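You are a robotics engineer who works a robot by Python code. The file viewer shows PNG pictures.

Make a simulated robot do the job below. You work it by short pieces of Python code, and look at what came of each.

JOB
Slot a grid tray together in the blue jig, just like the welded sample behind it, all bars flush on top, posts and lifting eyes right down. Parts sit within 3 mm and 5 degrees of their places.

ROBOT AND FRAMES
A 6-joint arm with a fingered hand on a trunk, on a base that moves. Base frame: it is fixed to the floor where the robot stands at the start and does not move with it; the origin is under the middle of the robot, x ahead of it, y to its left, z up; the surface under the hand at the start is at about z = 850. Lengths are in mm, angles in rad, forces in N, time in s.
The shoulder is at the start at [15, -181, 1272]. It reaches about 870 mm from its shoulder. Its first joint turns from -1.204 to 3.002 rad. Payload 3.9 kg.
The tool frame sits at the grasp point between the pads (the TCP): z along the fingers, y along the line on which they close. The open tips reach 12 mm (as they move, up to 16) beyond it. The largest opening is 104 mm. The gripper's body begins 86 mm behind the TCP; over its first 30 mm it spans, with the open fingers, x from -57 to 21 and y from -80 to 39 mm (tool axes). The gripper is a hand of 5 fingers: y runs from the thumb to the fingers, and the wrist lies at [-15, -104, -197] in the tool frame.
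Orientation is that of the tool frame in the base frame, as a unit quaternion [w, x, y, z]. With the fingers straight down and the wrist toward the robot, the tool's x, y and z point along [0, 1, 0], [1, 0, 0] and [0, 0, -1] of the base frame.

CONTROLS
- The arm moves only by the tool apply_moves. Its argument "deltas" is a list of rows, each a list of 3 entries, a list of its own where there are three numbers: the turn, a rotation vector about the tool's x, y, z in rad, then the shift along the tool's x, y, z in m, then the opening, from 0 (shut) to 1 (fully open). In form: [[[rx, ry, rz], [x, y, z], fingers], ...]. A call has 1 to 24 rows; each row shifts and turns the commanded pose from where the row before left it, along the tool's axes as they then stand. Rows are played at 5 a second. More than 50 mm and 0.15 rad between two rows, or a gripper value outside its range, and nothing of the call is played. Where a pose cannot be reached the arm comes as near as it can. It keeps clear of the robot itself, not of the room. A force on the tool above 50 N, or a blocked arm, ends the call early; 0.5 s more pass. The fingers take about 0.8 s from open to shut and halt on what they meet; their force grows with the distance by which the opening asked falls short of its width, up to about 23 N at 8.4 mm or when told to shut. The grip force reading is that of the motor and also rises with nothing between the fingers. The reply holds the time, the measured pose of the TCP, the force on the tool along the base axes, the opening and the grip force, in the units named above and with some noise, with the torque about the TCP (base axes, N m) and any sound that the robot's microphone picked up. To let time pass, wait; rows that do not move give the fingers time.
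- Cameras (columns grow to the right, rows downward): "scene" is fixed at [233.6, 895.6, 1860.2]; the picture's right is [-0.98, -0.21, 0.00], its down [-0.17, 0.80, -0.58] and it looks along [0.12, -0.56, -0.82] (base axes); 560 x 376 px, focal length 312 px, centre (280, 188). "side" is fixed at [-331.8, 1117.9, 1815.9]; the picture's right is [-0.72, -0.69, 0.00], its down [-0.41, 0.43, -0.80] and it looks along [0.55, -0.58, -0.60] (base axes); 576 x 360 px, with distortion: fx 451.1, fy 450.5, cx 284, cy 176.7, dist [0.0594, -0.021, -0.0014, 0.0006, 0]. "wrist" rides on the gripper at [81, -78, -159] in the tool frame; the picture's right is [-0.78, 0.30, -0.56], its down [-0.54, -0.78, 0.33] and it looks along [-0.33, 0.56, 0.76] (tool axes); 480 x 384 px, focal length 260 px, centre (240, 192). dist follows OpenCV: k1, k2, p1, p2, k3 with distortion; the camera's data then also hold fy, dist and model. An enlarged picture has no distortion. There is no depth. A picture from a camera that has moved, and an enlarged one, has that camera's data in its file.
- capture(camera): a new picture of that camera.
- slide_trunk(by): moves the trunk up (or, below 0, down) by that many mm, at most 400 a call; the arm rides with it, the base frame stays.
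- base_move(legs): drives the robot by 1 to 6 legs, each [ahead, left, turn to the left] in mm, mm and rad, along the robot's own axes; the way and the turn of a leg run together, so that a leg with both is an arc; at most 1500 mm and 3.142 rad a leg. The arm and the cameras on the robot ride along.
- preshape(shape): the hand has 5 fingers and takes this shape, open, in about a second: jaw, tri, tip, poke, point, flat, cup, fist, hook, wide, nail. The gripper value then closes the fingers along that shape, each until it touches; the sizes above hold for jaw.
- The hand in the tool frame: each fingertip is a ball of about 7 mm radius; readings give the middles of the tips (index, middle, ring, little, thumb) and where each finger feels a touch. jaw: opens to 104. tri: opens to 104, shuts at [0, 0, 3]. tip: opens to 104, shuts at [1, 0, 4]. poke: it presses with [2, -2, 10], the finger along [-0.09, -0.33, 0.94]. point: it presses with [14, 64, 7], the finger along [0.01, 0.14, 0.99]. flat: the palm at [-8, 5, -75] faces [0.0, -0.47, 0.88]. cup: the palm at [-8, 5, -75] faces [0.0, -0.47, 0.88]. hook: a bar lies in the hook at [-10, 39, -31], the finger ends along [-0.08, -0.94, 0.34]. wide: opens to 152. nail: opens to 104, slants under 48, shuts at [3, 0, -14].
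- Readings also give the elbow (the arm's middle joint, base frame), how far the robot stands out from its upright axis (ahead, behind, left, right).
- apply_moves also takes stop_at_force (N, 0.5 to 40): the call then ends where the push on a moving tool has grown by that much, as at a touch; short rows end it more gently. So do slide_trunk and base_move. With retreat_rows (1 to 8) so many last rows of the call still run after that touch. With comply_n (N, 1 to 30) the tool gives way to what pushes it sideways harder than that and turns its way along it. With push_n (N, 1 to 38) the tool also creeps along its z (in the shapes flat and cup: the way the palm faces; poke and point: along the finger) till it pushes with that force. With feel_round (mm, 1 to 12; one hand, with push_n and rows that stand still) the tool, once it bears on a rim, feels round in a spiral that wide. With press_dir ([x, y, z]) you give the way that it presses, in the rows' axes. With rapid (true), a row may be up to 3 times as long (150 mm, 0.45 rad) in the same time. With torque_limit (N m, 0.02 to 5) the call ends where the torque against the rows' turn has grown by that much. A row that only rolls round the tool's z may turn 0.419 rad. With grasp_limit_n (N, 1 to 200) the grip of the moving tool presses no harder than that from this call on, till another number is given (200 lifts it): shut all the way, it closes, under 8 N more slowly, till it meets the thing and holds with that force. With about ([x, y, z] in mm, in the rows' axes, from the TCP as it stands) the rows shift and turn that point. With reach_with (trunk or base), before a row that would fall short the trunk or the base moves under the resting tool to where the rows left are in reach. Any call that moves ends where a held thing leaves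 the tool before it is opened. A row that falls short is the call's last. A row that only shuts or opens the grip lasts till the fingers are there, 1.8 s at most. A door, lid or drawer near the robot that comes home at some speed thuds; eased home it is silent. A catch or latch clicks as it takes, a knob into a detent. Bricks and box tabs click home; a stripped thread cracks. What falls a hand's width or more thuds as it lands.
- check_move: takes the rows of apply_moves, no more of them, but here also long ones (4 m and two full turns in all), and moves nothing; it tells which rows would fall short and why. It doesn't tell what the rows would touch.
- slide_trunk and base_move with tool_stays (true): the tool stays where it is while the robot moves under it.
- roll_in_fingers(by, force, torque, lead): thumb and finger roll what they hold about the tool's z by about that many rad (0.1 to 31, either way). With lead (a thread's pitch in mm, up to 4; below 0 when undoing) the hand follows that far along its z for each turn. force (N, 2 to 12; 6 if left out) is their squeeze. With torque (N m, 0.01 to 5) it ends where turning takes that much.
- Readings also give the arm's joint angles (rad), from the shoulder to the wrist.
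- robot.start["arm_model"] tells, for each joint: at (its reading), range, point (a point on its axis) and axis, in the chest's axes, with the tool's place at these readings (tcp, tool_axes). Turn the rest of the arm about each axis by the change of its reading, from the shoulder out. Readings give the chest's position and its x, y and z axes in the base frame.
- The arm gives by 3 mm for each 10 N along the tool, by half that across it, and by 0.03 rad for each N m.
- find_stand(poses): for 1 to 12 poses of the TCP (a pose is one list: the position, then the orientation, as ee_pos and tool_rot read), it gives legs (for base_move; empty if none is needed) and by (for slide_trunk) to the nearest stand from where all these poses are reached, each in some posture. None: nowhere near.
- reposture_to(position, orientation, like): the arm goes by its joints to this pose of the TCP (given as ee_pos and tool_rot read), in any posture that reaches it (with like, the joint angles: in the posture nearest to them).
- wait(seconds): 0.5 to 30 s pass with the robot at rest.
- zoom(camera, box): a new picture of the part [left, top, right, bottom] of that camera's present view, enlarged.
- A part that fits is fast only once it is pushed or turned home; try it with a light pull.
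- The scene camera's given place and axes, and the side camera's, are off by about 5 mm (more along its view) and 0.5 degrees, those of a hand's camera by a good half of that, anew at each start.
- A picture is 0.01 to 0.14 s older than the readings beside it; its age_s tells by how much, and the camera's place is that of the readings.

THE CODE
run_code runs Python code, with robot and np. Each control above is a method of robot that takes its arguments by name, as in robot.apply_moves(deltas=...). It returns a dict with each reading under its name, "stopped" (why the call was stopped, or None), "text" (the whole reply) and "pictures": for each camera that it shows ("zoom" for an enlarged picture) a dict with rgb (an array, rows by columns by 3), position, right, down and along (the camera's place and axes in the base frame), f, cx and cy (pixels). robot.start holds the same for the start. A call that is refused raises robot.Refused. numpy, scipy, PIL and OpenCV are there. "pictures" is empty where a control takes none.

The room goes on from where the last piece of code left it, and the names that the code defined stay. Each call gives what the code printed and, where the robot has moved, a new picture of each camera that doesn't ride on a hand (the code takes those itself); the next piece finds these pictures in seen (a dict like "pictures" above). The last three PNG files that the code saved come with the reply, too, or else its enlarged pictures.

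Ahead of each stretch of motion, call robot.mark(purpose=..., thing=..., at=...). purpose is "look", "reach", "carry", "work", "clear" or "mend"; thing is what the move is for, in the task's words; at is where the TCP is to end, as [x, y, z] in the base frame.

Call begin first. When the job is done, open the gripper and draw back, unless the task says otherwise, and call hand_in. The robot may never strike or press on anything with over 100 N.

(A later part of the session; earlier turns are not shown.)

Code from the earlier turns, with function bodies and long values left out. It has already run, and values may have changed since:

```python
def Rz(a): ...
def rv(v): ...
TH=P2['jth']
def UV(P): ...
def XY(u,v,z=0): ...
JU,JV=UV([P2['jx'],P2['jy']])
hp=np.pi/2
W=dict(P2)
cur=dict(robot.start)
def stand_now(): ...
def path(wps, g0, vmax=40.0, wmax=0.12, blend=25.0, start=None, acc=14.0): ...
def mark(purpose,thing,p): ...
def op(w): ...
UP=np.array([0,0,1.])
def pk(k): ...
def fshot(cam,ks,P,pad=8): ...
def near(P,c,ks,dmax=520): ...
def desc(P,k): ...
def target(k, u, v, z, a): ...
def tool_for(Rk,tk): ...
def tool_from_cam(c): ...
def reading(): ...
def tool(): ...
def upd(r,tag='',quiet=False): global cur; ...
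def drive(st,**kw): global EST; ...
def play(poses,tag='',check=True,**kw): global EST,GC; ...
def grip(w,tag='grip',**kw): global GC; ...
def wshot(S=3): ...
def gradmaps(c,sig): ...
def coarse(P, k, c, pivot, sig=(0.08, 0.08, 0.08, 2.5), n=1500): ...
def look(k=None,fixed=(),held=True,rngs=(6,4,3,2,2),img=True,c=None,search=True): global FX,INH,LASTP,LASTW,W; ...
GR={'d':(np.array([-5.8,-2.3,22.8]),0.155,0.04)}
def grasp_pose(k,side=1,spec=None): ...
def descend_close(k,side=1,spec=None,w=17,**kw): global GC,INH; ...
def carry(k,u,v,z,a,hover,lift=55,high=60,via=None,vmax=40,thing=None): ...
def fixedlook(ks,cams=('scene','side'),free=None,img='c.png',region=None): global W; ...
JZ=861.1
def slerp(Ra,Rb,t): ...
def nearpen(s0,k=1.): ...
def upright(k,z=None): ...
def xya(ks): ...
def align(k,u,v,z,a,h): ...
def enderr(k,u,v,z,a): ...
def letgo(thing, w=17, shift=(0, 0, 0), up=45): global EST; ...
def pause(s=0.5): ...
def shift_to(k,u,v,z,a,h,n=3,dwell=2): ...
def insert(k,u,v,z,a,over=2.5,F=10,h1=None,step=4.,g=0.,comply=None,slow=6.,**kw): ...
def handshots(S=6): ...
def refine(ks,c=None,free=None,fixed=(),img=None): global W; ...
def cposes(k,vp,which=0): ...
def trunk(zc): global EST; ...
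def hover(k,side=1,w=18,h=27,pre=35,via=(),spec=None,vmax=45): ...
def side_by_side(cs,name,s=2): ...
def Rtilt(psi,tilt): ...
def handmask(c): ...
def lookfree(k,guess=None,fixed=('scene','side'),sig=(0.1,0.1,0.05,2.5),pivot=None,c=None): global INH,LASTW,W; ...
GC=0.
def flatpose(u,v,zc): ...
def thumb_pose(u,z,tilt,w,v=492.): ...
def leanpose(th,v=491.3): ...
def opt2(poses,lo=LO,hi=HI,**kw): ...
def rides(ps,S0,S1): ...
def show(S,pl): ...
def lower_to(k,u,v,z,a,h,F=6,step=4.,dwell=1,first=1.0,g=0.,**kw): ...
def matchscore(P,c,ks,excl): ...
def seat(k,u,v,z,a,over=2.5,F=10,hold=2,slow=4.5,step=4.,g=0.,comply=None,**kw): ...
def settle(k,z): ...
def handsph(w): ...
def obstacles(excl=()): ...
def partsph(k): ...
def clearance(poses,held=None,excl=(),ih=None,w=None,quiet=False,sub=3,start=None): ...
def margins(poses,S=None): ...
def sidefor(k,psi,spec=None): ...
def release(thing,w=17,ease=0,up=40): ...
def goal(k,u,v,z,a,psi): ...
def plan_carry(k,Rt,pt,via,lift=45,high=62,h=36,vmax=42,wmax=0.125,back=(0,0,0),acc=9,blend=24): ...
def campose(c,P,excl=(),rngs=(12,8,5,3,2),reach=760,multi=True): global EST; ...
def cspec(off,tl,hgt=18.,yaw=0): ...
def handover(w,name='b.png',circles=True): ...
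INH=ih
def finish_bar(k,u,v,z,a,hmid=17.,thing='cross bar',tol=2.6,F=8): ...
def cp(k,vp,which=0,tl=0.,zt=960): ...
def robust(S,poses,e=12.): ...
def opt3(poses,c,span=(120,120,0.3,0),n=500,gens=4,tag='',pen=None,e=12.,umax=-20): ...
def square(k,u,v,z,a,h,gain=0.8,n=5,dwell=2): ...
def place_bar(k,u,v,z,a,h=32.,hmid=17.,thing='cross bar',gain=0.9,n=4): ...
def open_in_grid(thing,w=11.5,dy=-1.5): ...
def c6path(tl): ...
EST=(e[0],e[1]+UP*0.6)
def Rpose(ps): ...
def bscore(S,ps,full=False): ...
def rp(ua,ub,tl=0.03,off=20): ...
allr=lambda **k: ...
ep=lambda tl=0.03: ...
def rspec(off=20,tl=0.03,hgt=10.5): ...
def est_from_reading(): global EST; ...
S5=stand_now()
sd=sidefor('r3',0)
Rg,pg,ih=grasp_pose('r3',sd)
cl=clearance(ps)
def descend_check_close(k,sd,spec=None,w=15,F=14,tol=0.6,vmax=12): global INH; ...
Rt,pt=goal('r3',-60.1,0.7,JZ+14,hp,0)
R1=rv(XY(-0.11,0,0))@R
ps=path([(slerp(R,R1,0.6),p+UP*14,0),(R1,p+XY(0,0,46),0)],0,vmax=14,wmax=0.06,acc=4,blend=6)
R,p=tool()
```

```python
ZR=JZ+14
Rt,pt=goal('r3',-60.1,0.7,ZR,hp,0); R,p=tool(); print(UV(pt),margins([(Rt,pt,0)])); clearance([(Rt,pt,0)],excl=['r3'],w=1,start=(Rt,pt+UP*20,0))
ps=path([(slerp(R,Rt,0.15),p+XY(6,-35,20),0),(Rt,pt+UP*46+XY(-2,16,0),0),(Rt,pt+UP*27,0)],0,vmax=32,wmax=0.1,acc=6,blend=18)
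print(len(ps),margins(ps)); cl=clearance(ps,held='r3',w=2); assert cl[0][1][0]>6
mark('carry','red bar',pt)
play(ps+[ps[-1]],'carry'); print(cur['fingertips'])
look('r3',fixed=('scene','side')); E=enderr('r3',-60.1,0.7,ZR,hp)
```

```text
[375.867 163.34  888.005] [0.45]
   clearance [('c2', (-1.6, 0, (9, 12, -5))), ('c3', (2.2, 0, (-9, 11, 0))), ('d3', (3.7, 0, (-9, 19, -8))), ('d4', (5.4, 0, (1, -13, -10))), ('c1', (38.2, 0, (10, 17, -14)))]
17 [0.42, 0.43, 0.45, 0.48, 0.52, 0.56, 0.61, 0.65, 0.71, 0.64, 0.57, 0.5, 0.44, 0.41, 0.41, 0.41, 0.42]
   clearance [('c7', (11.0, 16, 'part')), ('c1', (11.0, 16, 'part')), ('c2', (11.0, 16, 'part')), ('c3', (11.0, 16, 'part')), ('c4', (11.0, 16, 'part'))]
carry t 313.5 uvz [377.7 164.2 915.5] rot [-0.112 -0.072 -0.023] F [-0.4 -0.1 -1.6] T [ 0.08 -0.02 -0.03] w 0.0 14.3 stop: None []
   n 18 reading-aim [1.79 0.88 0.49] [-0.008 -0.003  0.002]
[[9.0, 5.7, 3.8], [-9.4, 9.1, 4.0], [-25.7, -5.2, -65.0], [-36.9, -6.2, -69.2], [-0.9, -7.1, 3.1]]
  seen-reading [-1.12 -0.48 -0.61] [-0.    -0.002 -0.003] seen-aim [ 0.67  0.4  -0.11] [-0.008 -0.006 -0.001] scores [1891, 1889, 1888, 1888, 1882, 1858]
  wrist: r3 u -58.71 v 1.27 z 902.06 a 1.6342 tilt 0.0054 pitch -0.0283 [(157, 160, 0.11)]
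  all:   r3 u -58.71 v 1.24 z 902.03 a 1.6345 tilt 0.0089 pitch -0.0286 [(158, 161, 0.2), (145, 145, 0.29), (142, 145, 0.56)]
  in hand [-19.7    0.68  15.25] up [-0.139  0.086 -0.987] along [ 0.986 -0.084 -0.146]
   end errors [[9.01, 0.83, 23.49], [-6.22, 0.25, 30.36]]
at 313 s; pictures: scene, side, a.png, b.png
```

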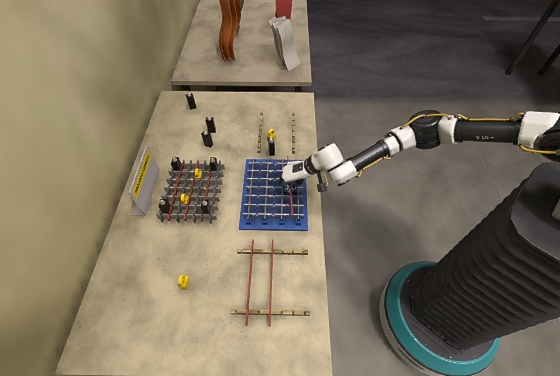

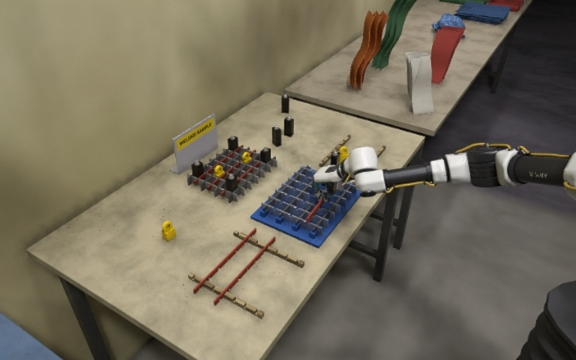

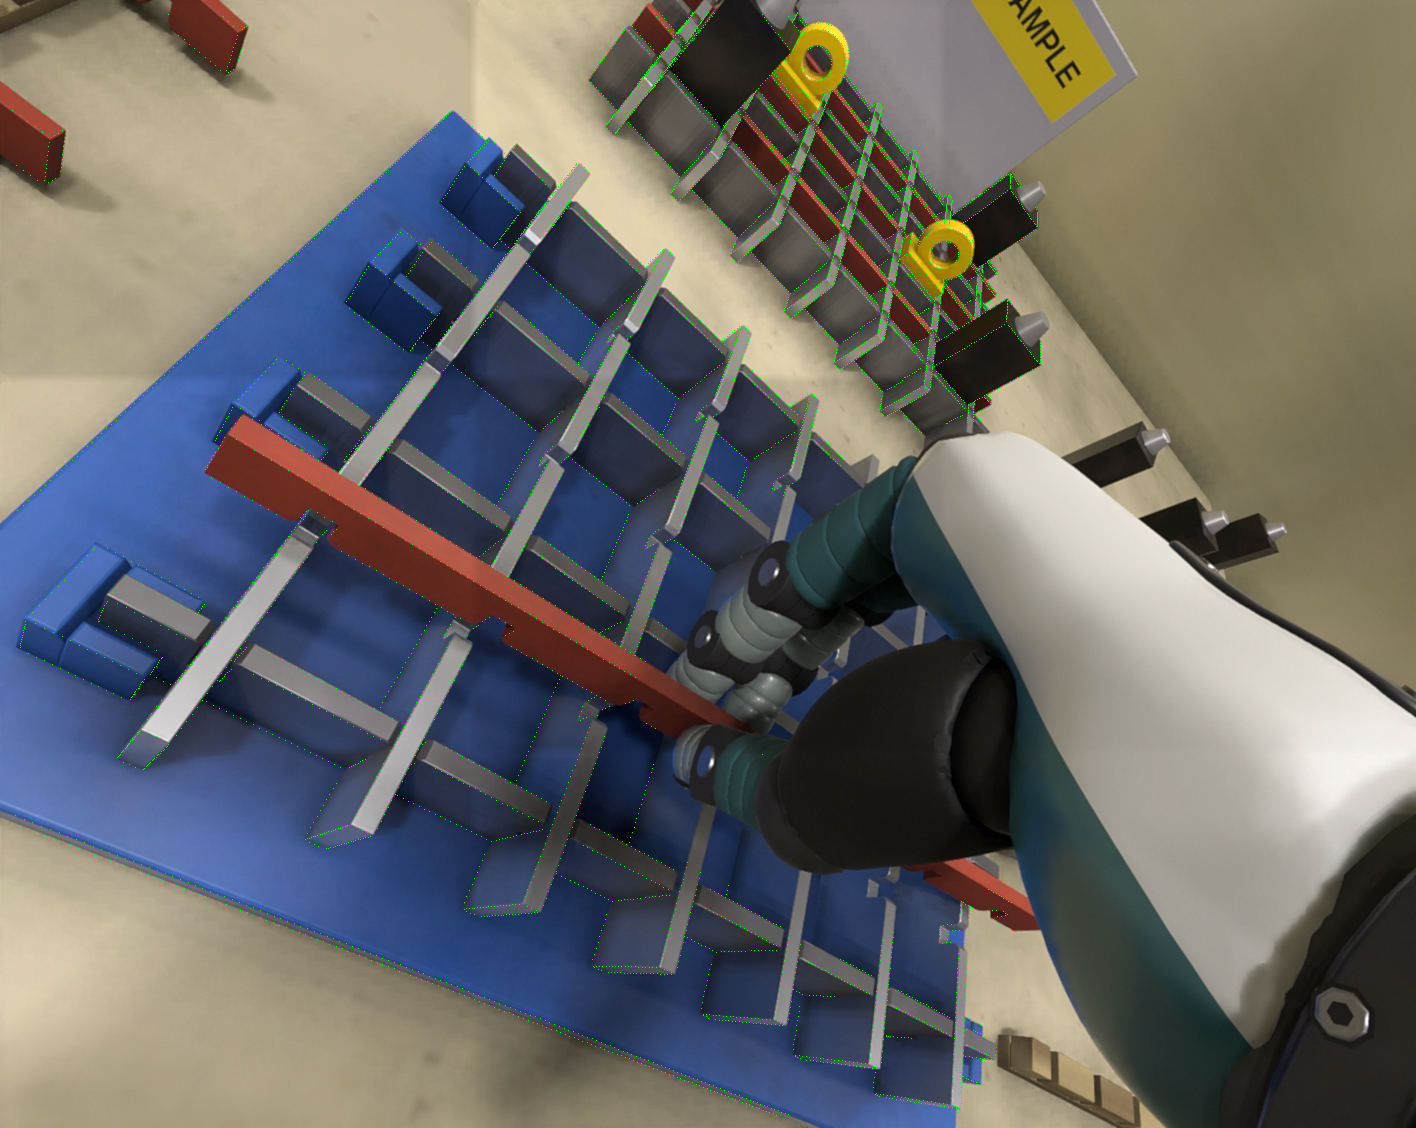

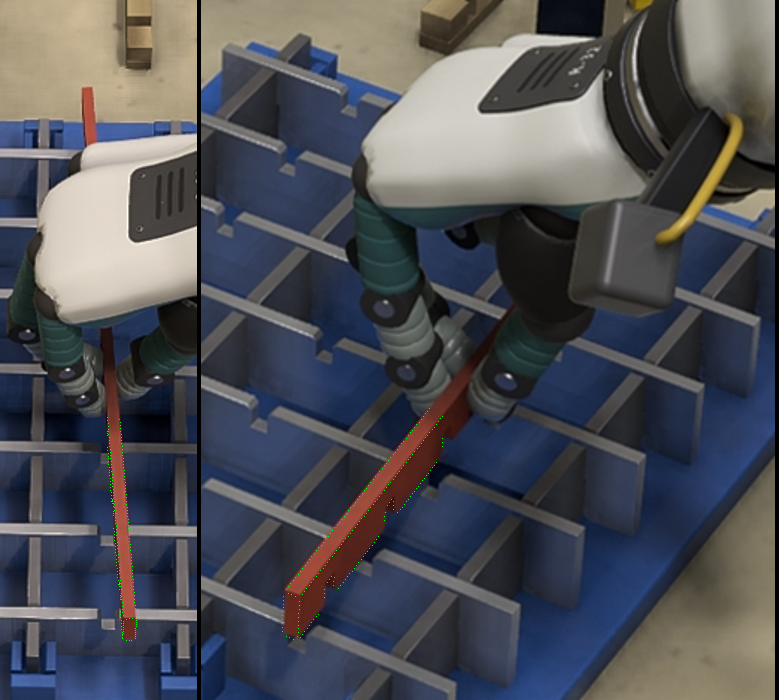

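```python
Rt,pt=tool_for(*target('r3',-60.1,0.7,ZR,hp)); clearance([(Rt,pt,0)],excl=['r3'],w=0,start=(Rt,pt+UP*20,0))
print(np.array([UV(Rt@np.array(t)+pt)-[JU,JV,0] for t in cur['fingertips']]).round(1))
square('r3',-60.1,0.7,ZR,hp,19.,gain=0.9,n=5)
look('r3',fixed=('scene','side')); E=enderr('r3',-60.1,0.7,ZR,hp)
```

```text
clearance [('c2', (-1.5, 0, (9, 12, -5))), ('c3', (1.8, 0, (-9, 11, 0))), ('d3', (4.2, 0, (-9, 19, -8))), ('d4', (5.8, 0, (2, -15, -15))), ('c1', (38.3, 0, (10, 17, -14)))]
[[-53.2  30.2 882.8]
 [-51.6  11.8 885.5]
 [-72.4   7.  954.6]
 [-74.8  -3.4 960.2]
 [-66.9  21.7 883.8]]
align t 314.9 uvz [379.1 163.6 908.8] rot [-0.137 -0.077 -0.073] F [ 0.7 -0.3 -2.1] T [ 0.03 -0.04 -0.02] w 0.0 13.6 stop: None []
   n 7 reading-aim [2.82 0.05 2.45] [0.006 0.005 0.011]
   tips [[9.0, 5.7, 3.8], [-9.7, 8.3, 4.7], [-25.7, -5.2, -65.0], [-36.9, -6.2, -69.2], [-1.7, -8.5, 2.6]]
  seen-reading [-1.56 -0.47 -1.93] [-0.002 -0.001 -0.004] seen-aim [ 1.26 -0.42  0.52] [0.004 0.004 0.007] scores [1739, 1739, 1738, 1729, 1726, 1621]
  wrist: r3 u -59.00 v 0.24 z 894.55 a 1.5723 tilt -0.0021 pitch -0.0037 [(164, 167, 0.11)]
  all:   r3 u -59.01 v 0.21 z 894.46 a 1.5724 tilt 0.0044 pitch -0.0040 [(164, 167, 0.23), (146, 146, 0.2), (142, 145, 0.7)]
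  in hand [-19.83   0.4   15.31] up [-0.139  0.087 -0.987] along [ 0.987 -0.072 -0.145]
   end errors [[1.28, -0.49, 18.88], [0.89, -0.49, 19.84]]
at 315 s; pictures: scene, side, a.png, b.png
```

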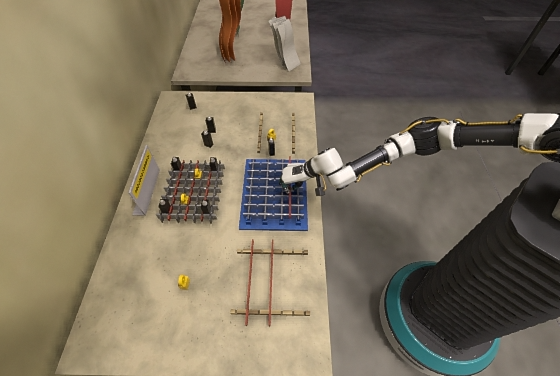

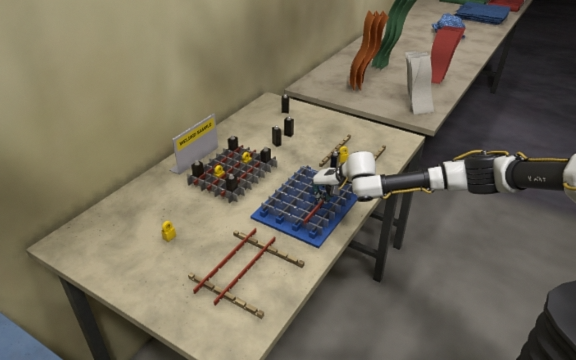

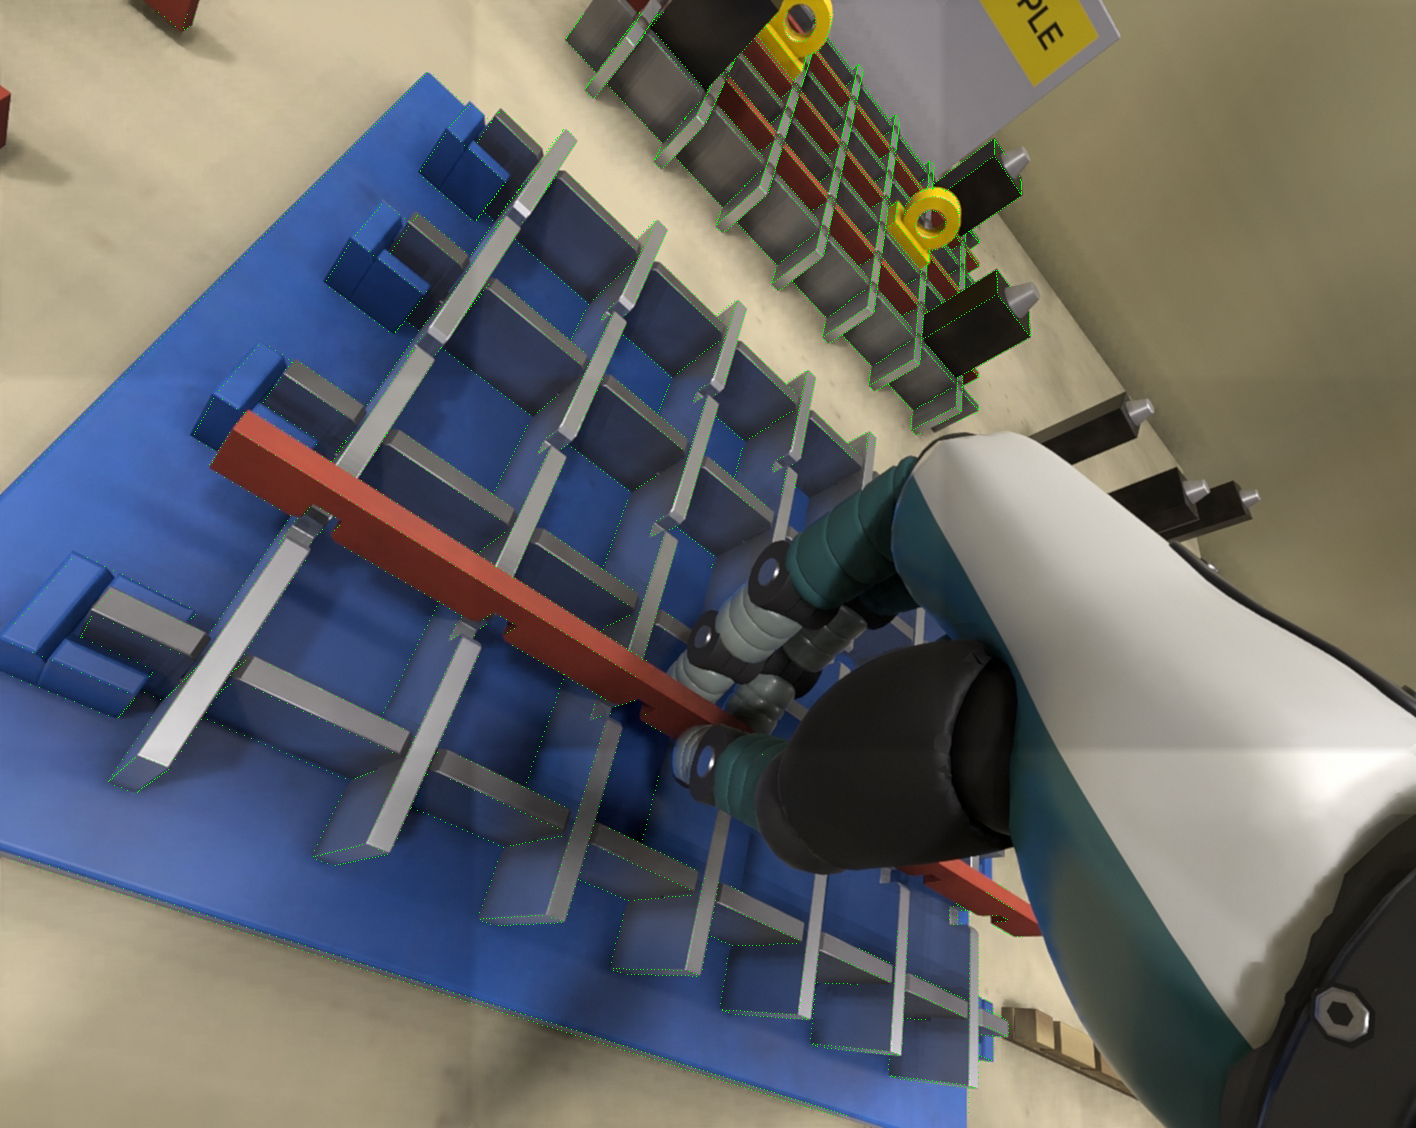

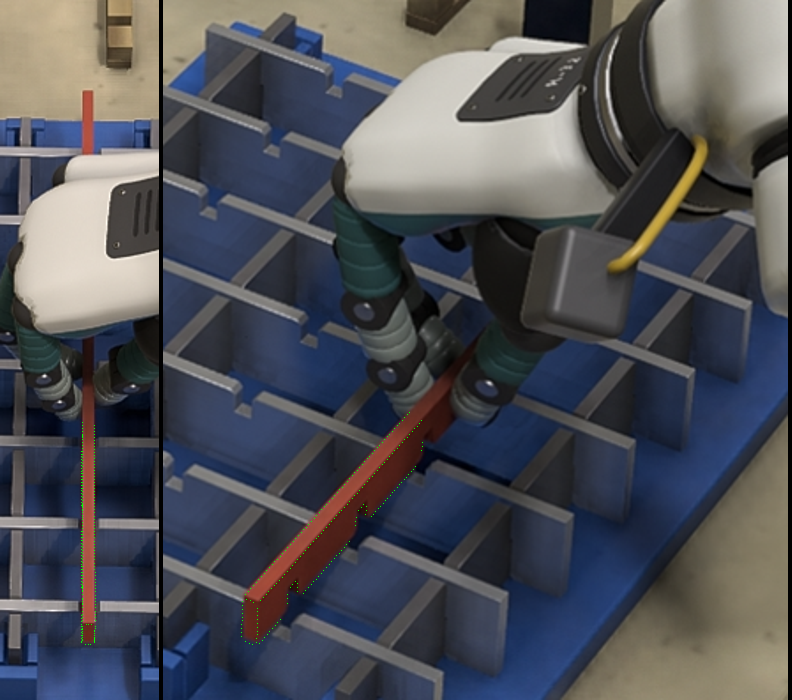

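```python
mark('work','red bar',tool_for(*target('r3',-60.1,0.7,ZR,hp))[1])
lower_to('r3',-60.1,0.6,ZR,hp,10.,first=0.5,step=3.,F=5)
look('r3',fixed=('scene','side')); E=enderr('r3',-60.1,0.7,ZR,hp); print(cur.get('touch'))
```

```text
lower t 316.3 uvz [377.9 163.6 900.7] rot [-0.144 -0.087 -0.081] F [ 1.2 -1.1 -2.1] T [ 0.02  0.05 -0.04] w 0.0 13.9 stop: None []
   n 6 reading-aim [ 1.53 -0.06  3.28] [-0.001 -0.005 -0.003]
   tips [[9.0, 5.7, 3.8], [-9.7, 8.3, 4.7], [-25.7, -5.2, -65.0], [-36.9, -6.2, -69.2], [-1.7, -8.5, 2.6]]
  seen-reading [-1.41 -0.53 -2.67] [-0.002  0.001 -0.003] seen-aim [ 0.11 -0.59  0.61] [-0.003 -0.004 -0.005] scores [1667, 1666, 1655, 1648, 1637, 1516]
  wrist: r3 u -59.89 v -0.05 z 885.68 a 1.5670 tilt -0.0116 pitch 0.0019 [(168, 170, 0.11)]
  all:   r3 u -59.89 v -0.14 z 885.63 a 1.5684 tilt -0.0086 pitch -0.0006 [(166, 168, 0.21), (146, 146, 0.2), (142, 142, 0.43)]
  in hand [-19.91   0.55  15.49] up [-0.143  0.083 -0.986] along [ 0.986 -0.075 -0.149]
   end errors [[-0.08, -0.84, 10.46], [0.49, -0.84, 10.61]]
[[7.3, 1.2, 3.9], [-10.0, 3.7, 4.1], None, None, [-1.0, -3.2, 3.0]]
at 316 s; pictures: scene, side, a.png, b.png
```

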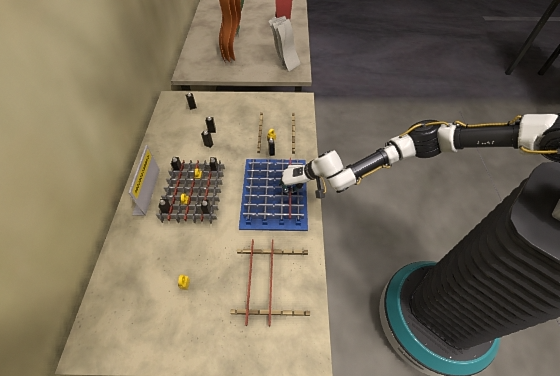

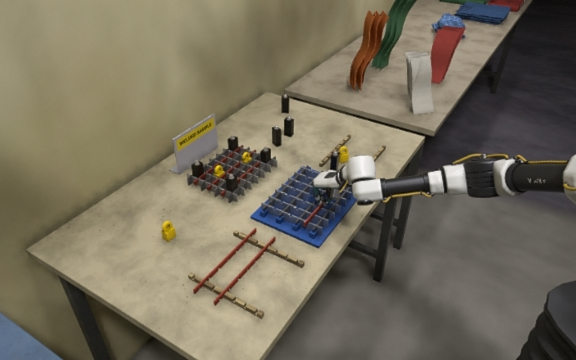

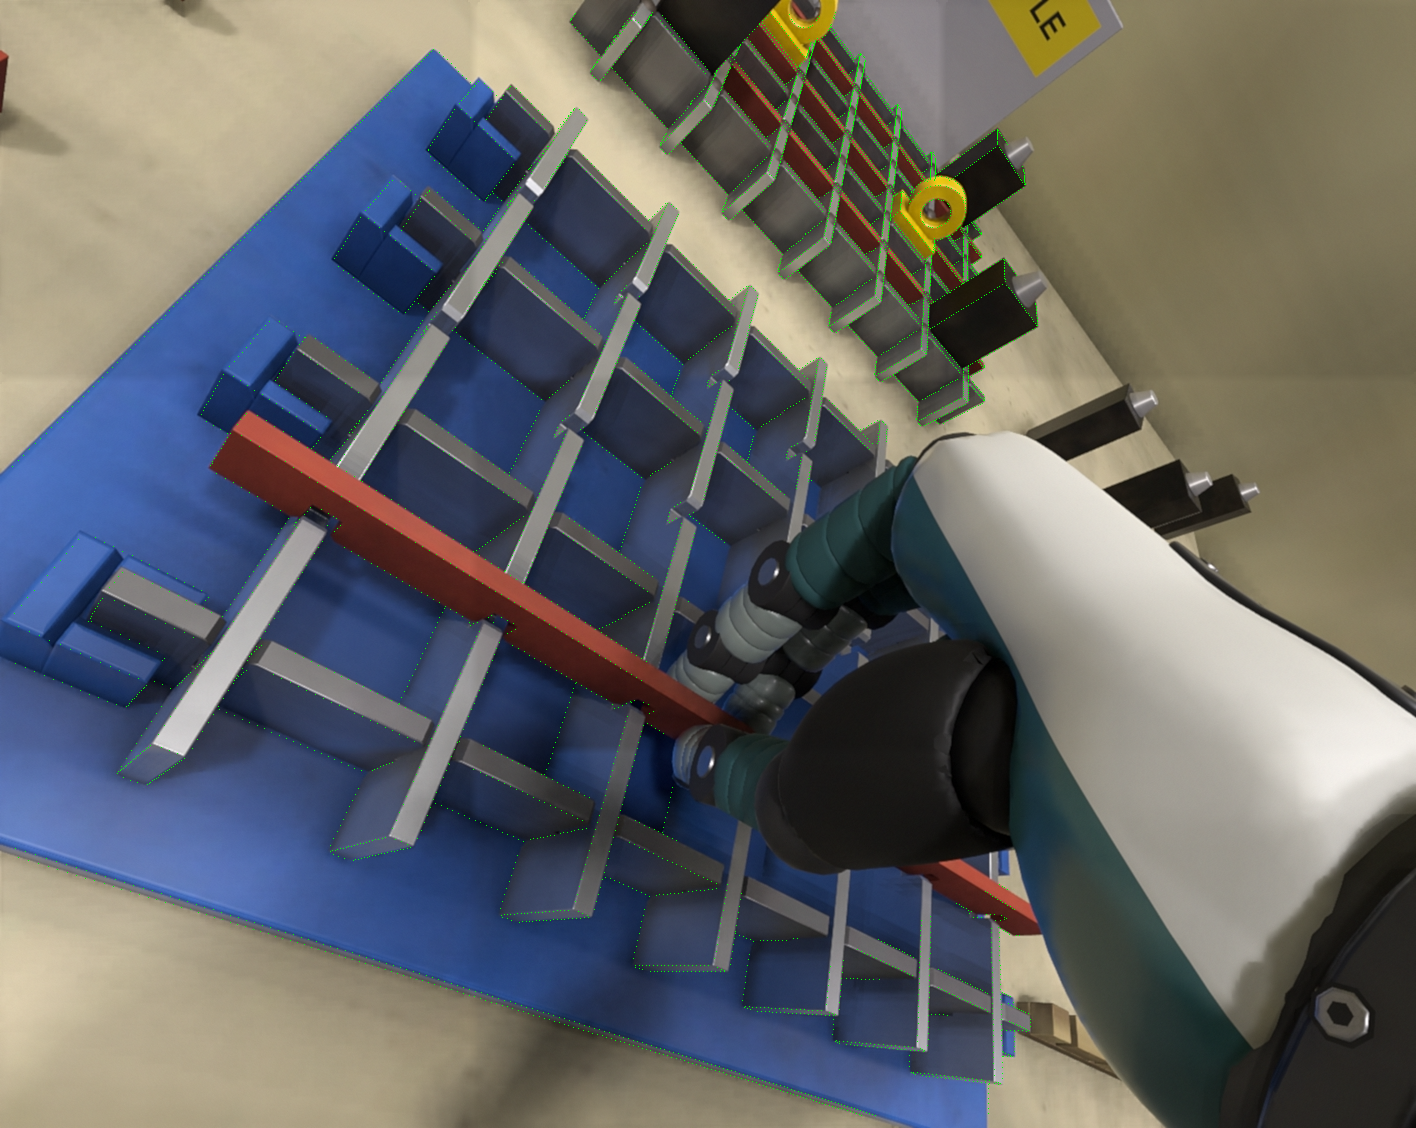

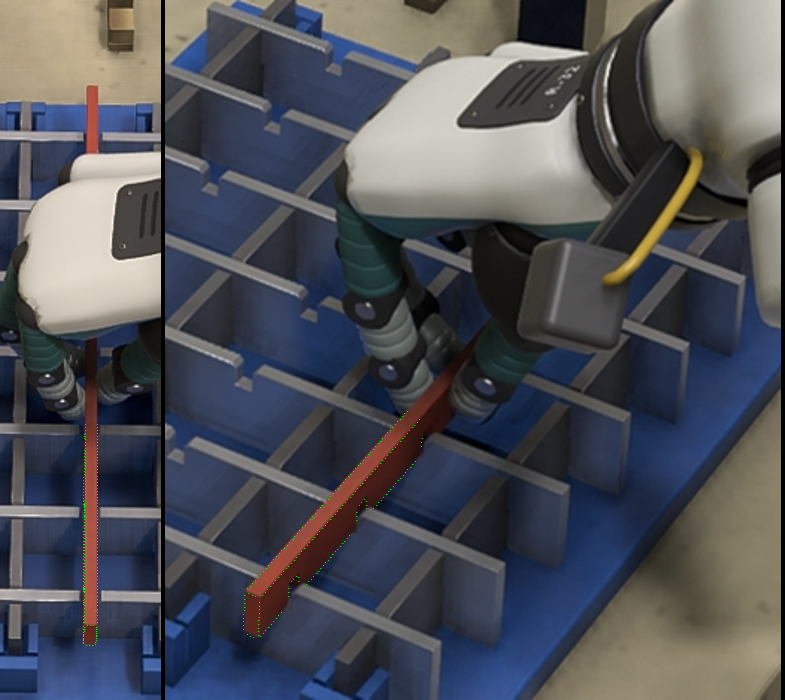

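```python
seat('r3',-60.1,0.6,ZR,hp,over=2.,F=8,hold=2,slow=6.,step=2.5)
look('r3',fixed=('scene','side')); E=enderr('r3',-60.1,0.7,ZR,hp); print(cur.get('touch'))
```

```text
seat t 318.4 uvz [378.3 164.5 889.3] rot [-0.144 -0.077 -0.08 ] F [ 1.2 -2.1  2.4] T [-0.02 -0.03 -0.01] w 0.0 13.8 stop: None []
   n 9 reading-aim [1.95 0.72 3.82] [0.003 0.    0.001]
   tips [[9.0, 5.7, 3.8], [-9.7, 8.3, 4.7], [-25.7, -5.2, -65.0], [-36.9, -6.2, -69.2], [-0.9, -7.0, 3.0]]
  seen-reading [-2.01 -0.41 -2.02] [-0.001 -0.    -0.004] seen-aim [-0.06  0.32  1.79] [ 0.002  0.    -0.003] scores [1597, 1595, 1594, 1585, 1578, 1494]
  wrist: r3 u -59.98 v 0.85 z 874.96 a 1.5685 tilt -0.0104 pitch 0.0025 [(138, 138, 0.09)]
  all:   r3 u -60.12 v 0.85 z 875.10 a 1.5698 tilt -0.0064 pitch -0.0000 [(138, 138, 0.22), (137, 137, 0.21), (121, 121, 0.47)]
  in hand [-20.02   0.69  15.26] up [-0.142  0.076 -0.987] along [ 0.986 -0.076 -0.147]
   end errors [[-0.14, 0.15, 0.0], [0.11, 0.15, 0.01]]
[[8.8, 2.2, 4.2], [-10.2, 2.7, 4.4], None, None, [-1.0, -1.9, 3.1]]
at 318 s; pictures: scene, side, a.png, b.png
```

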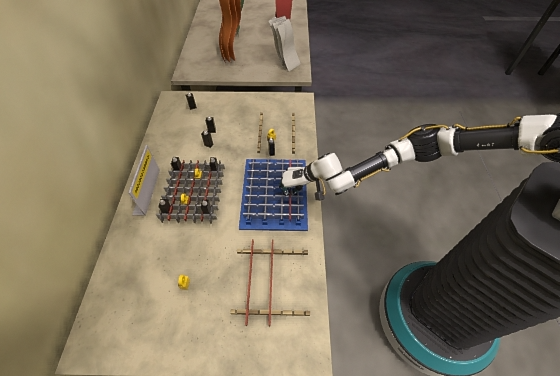

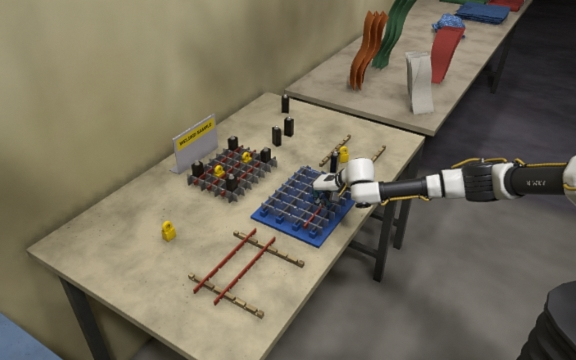

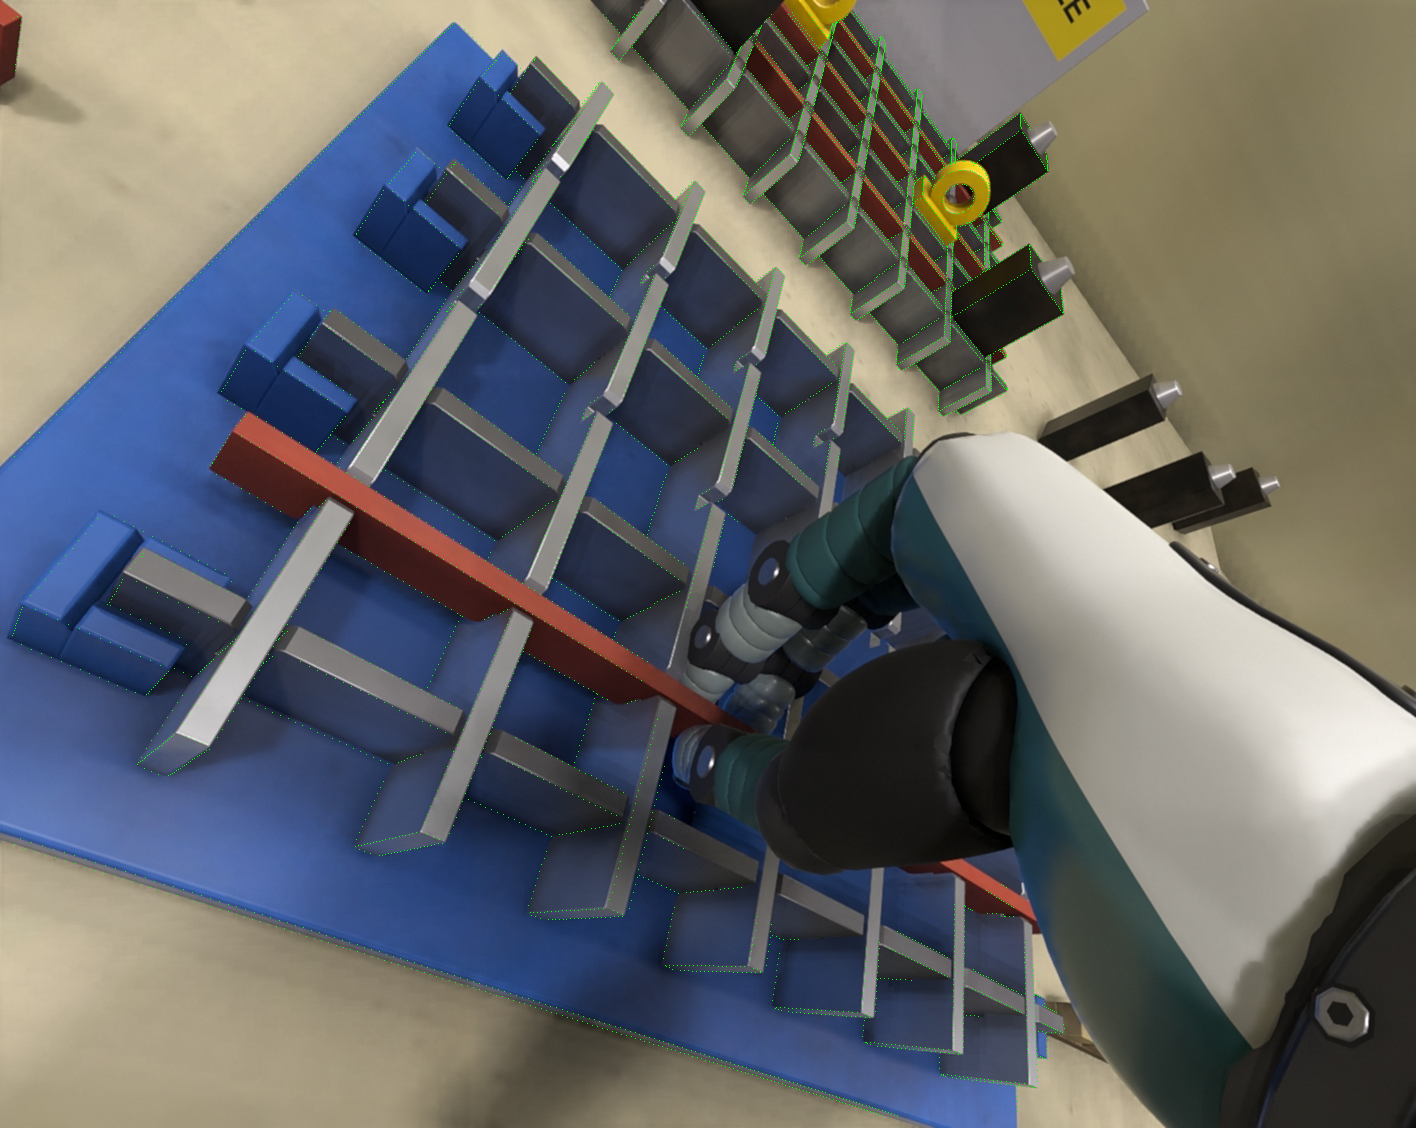

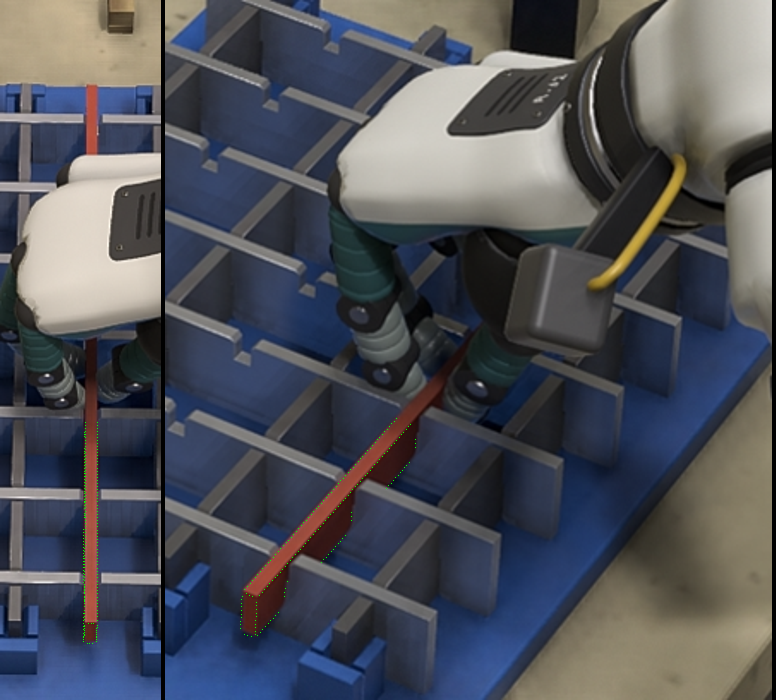

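```python
settle('r3',ZR); S5=stand_now()
def out_of_cell(thing,Rend,pend,w=9.,wend=17):
    R,p=tool(); mark('clear',thing,pend)
    play([(R,p+UP*1.0,0.),(R,p+UP*2.0+XY(0,-0.3,0),op(w))],'open',check=False); print('   tips',cur['fingertips'],cur.get('touch'))
    R,p=tool(); ps=path([(R,p+UP*10+XY(0,-0.3,0),op(w+1)),(R,p+UP*22,op(w+3)),(Rend,pend,op(wend))],GC,vmax=22,acc=5,blend=5)
    return ps
S6=opt3(rp(506.7,60)+rp(436.4,0),(-265,525,0.62,1329),span=(40,60,0.15,0),tag='r2+r1',e=6.,n=400)
ps=out_of_cell('red bar',Rtilt(0,0.03),XY(378,180,935)); play(ps,'rise')
look(None,img=False); refine(['r3'],free=pk('r3'),img='b.png')
sd=sidefor('r2',0); Rg,pg,ih=grasp_pose('r2',sd); mark('reach','red bar',pg)
print(np.round(rides((378,180,935,0,0.03),S5,S6),2))
drive(S6[:3]); look(None,img=True); refine(['c7','c1','c2','c3','c4','c5','c6'])
Rg,pg,ih=grasp_pose('r2',sd); S6=stand_now(); print(robust(S6[None],rp(506.7,60),0.),robust(S6[None],rp(436.4,0),0.))
ps=path([(Rg,pg+UP*56+XY(0,-14,0),op(17)),(Rg,pg+UP*22,op(17))],GC,vmax=42,wmax=0.13,acc=10,blend=20)
print(len(ps),margins(ps)); cl=clearance(ps)
```

```text
r2+r1 [-266.54  522.63    0.63 1329.  ] 0.246 [436.41 161.19 930.     0.     0.03  -0.15]
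open t 319.8 uvz [376.1 163.6 889.4] rot [-0.145 -0.076 -0.081] F [-3.   0.3  1.5] T [-0.01 -0.03 -0.05] w 7.2 0.0 stop: None []
   n 2 reading-aim [-0.2  -0.19  0.12] [-0.     0.002  0.002]
   tips [[8.0, 11.7, 4.5], [-9.9, 12.2, 2.6], [-25.7, -5.2, -65.0], [-36.9, -6.2, -69.2], [-1.4, -12.3, 2.6]] [None, [-8.6, 29.7, 0.7], None, None, None]
rise t 322.3 uvz [376.7 179.6 934.8] rot [ 0.    -0.026  0.005] F [ 0.2  0.3 -0.6] T [-0.   -0.01  0.02] w 15.5 0.0 stop: None []
   n 7 reading-aim [-1.35 -0.41 -0.2 ] [0.    0.004 0.005]
  seen-reading [ 0.37  0.46 -1.76] [-0.001 -0.002 -0.001] seen-aim [-0.98  0.04 -1.96] [-0.     0.003  0.004] scores [2208, 2206, 2205, 2204, 2204, 2204]
   r3 u -59.86 v 0.59 z 874.88 a 1.5685 tilt -0.0178 pitch 0.0017 [(177, 178, 0.12)]
[456.13 123.55 935.    -0.22   0.03]
base t 324.3 uvz [454.8 123.2 935.5] rot [-0.001 -0.027 -0.21 ] F [-1.  -0.7 -0.4] T [0.02 0.03 0.  ] w 15.5 0.0 stop: None []
  stand [-269.719  521.249    0.624 1329.3  ]
  seen-reading [ 0.2   0.09 -1.32] [-0.003 -0.002 -0.004] seen-aim [ 0.2   0.09 -1.32] [-0.003 -0.002 -0.004] scores [1848, 1848, 1848, 1846, 1840, 1805]
   c7 u 0.38 v 120.63 z 861.10 a -0.0014 tilt 0.0000 pitch 0.0000 [(112, 125, 0.17)]
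   c1 u 0.33 v 81.00 z 861.10 a -0.0027 tilt 0.0000 pitch 0.0000 [(152, 155, 0.27)]
   c2 u 0.28 v 40.53 z 861.10 a -0.0025 tilt 0.0000 pitch 0.0000 [(174, 191, 0.21)]
   c3 u 0.14 v 0.55 z 861.10 a -0.0030 tilt 0.0000 pitch 0.0000 [(187, 190, 0.21)]
   c4 u 0.13 v -39.31 z 861.10 a -0.0010 tilt 0.0000 pitch 0.0000 [(104, 106, 0.26)]
   c5 u -0.05 v -79.18 z 861.10 a -0.0012 tilt 0.0000 pitch 0.0000 [(45, 48, 0.37)]
   c6 u -0.50 v -119.19 z 861.10 a -0.0049 tilt 0.0000 pitch 0.0000 [(39, 43, 0.39)]
(array([0.29]), array([0])) (array([0.266]), array([1]))
14 [0.38, 0.4, 0.44, 0.51, 0.6, 0.7, 0.66, 0.58, 0.51, 0.42, 0.35, 0.31, 0.29, 0.29]
   clearance [('r2', (11.9, 13, (0, -17, 6))), ('c7', (26.2, 5, (0, -17, 6))), ('d2', (26.4, 5, (-9, 17, 6))), ('c1', (27.2, 4, (0, -17, 6))), ('c2', (28.3, 2, (0, -17, 6)))]
at 324 s; pictures: scene, side, b.png, a.png
```

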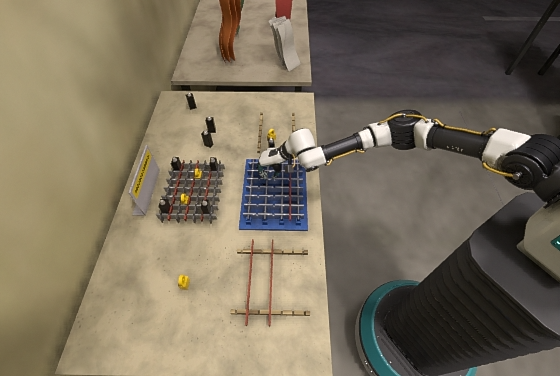

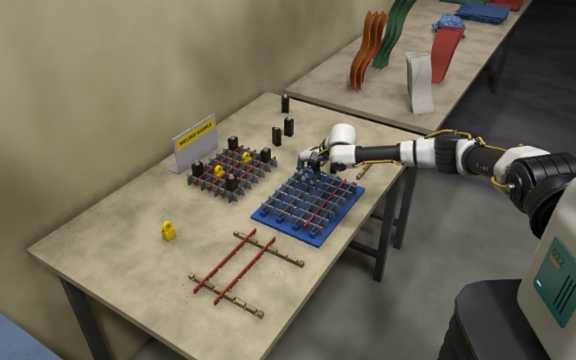

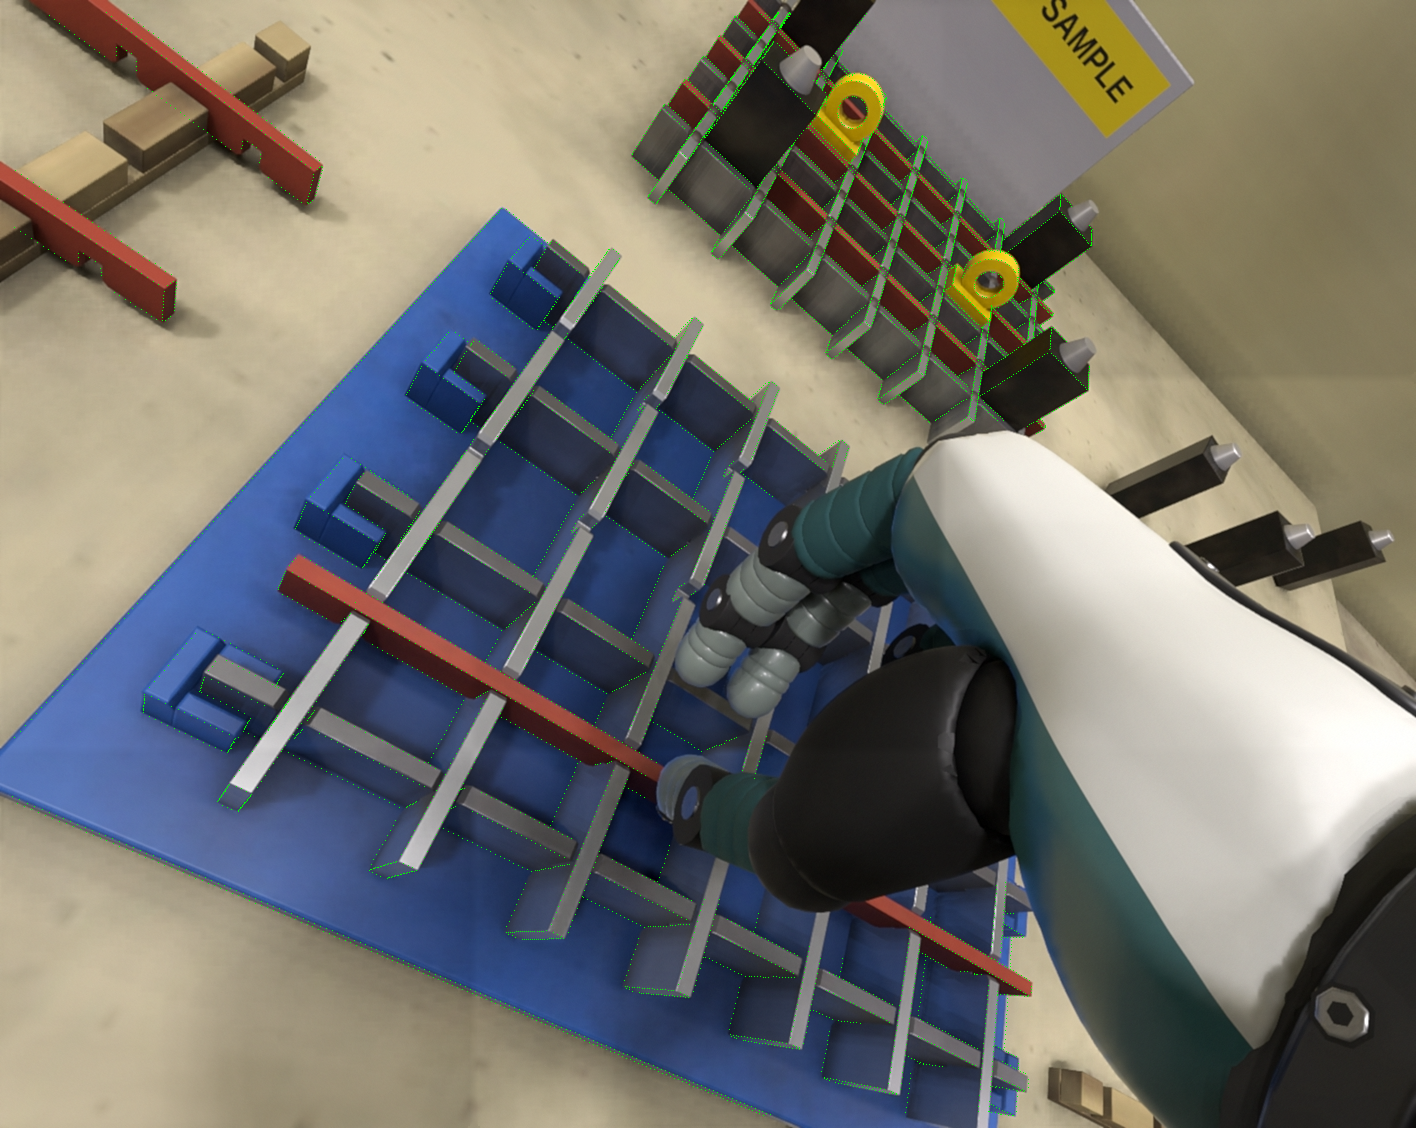

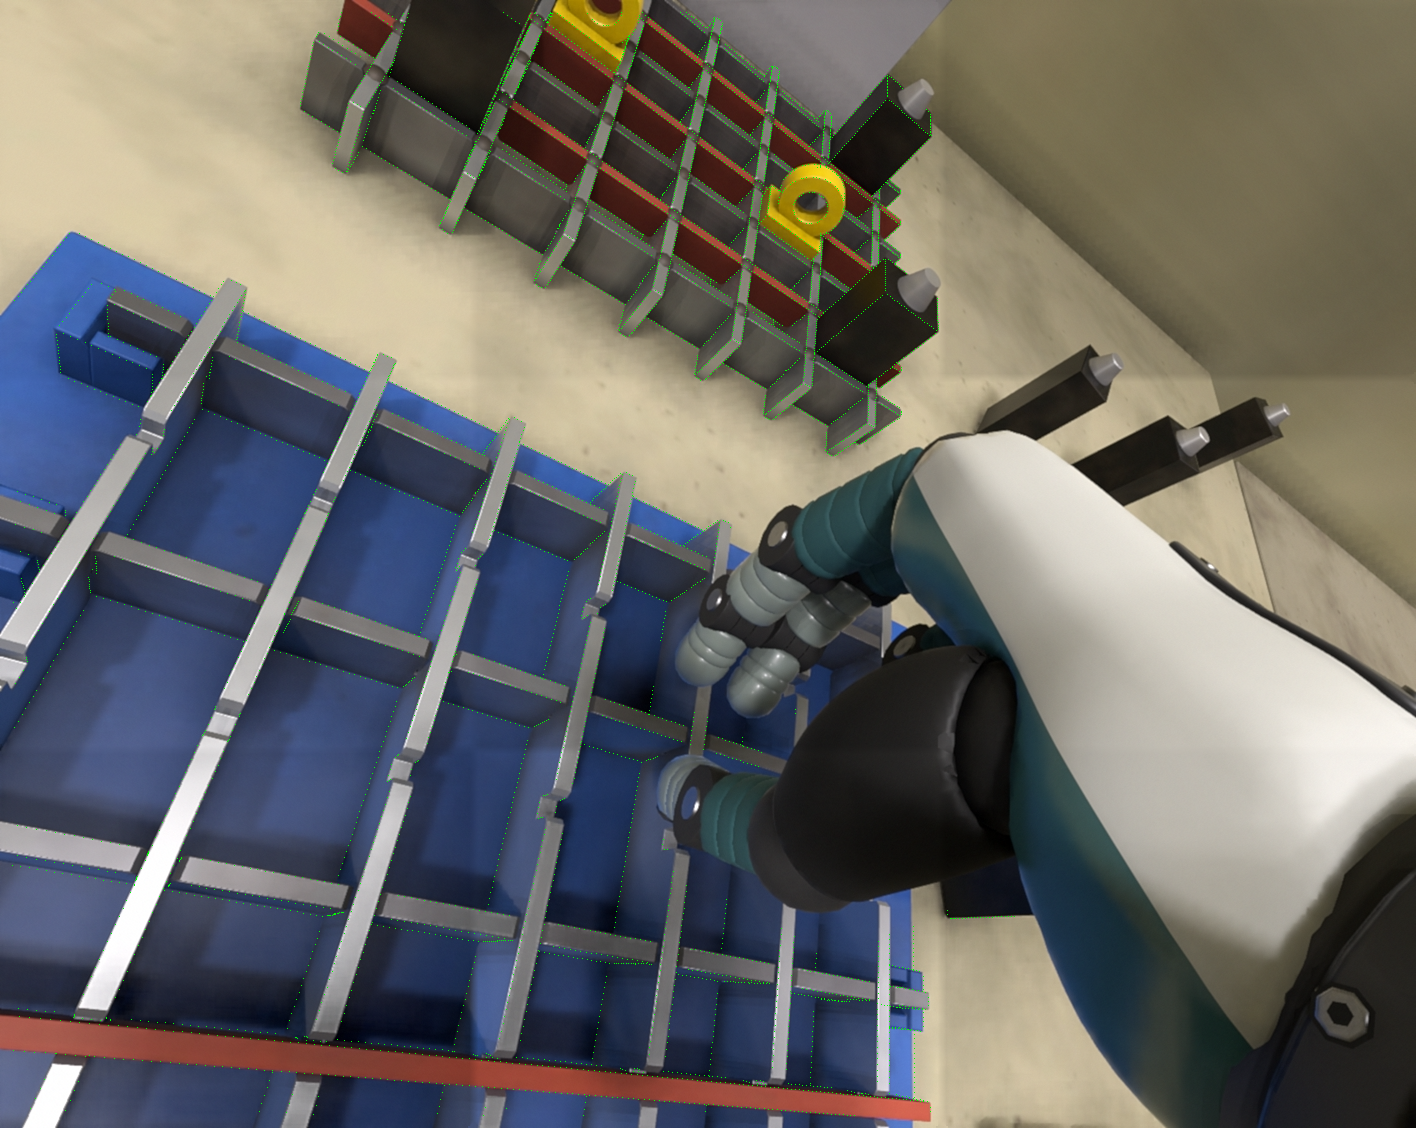

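```python
for k in('c7','c1','c2','c3','c4','c5','c6'): W[k+'.a']=TH+np.round((W[k+'.a']-TH)/np.pi)*np.pi
settle('r3',ZR)
play(ps+[ps[-1]],'hover'); print(cur['fingertips'])
look(None); refine(['r2','r1'],img='a.png',fixed=('scene',))
```

```text
hover t 328.1 uvz [438.  513.9 894.1] rot [ 0.001 -0.023 -0.001] F [-0.2 -0.7 -0.4] T [-0.01  0.   -0.03] w 15.5 0.0 stop: None []
   n 15 reading-aim [0.75 1.94 3.29] [0.001 0.007 0.001]
[[7.6, 14.7, 4.8], [-8.5, 16.8, 4.3], [-24.0, -6.6, -55.2], [-37.0, -9.2, -62.8], [-0.4, -16.0, 2.9]]
  seen-reading [-0.44 -1.24 -1.8 ] [-0.001  0.    -0.004] seen-aim [0.31 0.7  1.49] [-0.     0.007 -0.003] scores [887, 887, 887, 885, 884, 884]
   r2 u 0.45 v 350.86 z 855.50 a 1.5698 tilt 0.0000 pitch 0.0000 [(183, 194, 0.27), (158, 158, 0.25)]
   r1 u 70.18 v 350.83 z 855.50 a 1.5706 tilt 0.0000 pitch 0.0000 [(135, 139, 0.15), (172, 172, 0.23)]
at 328 s; pictures: scene, side, a.png
```

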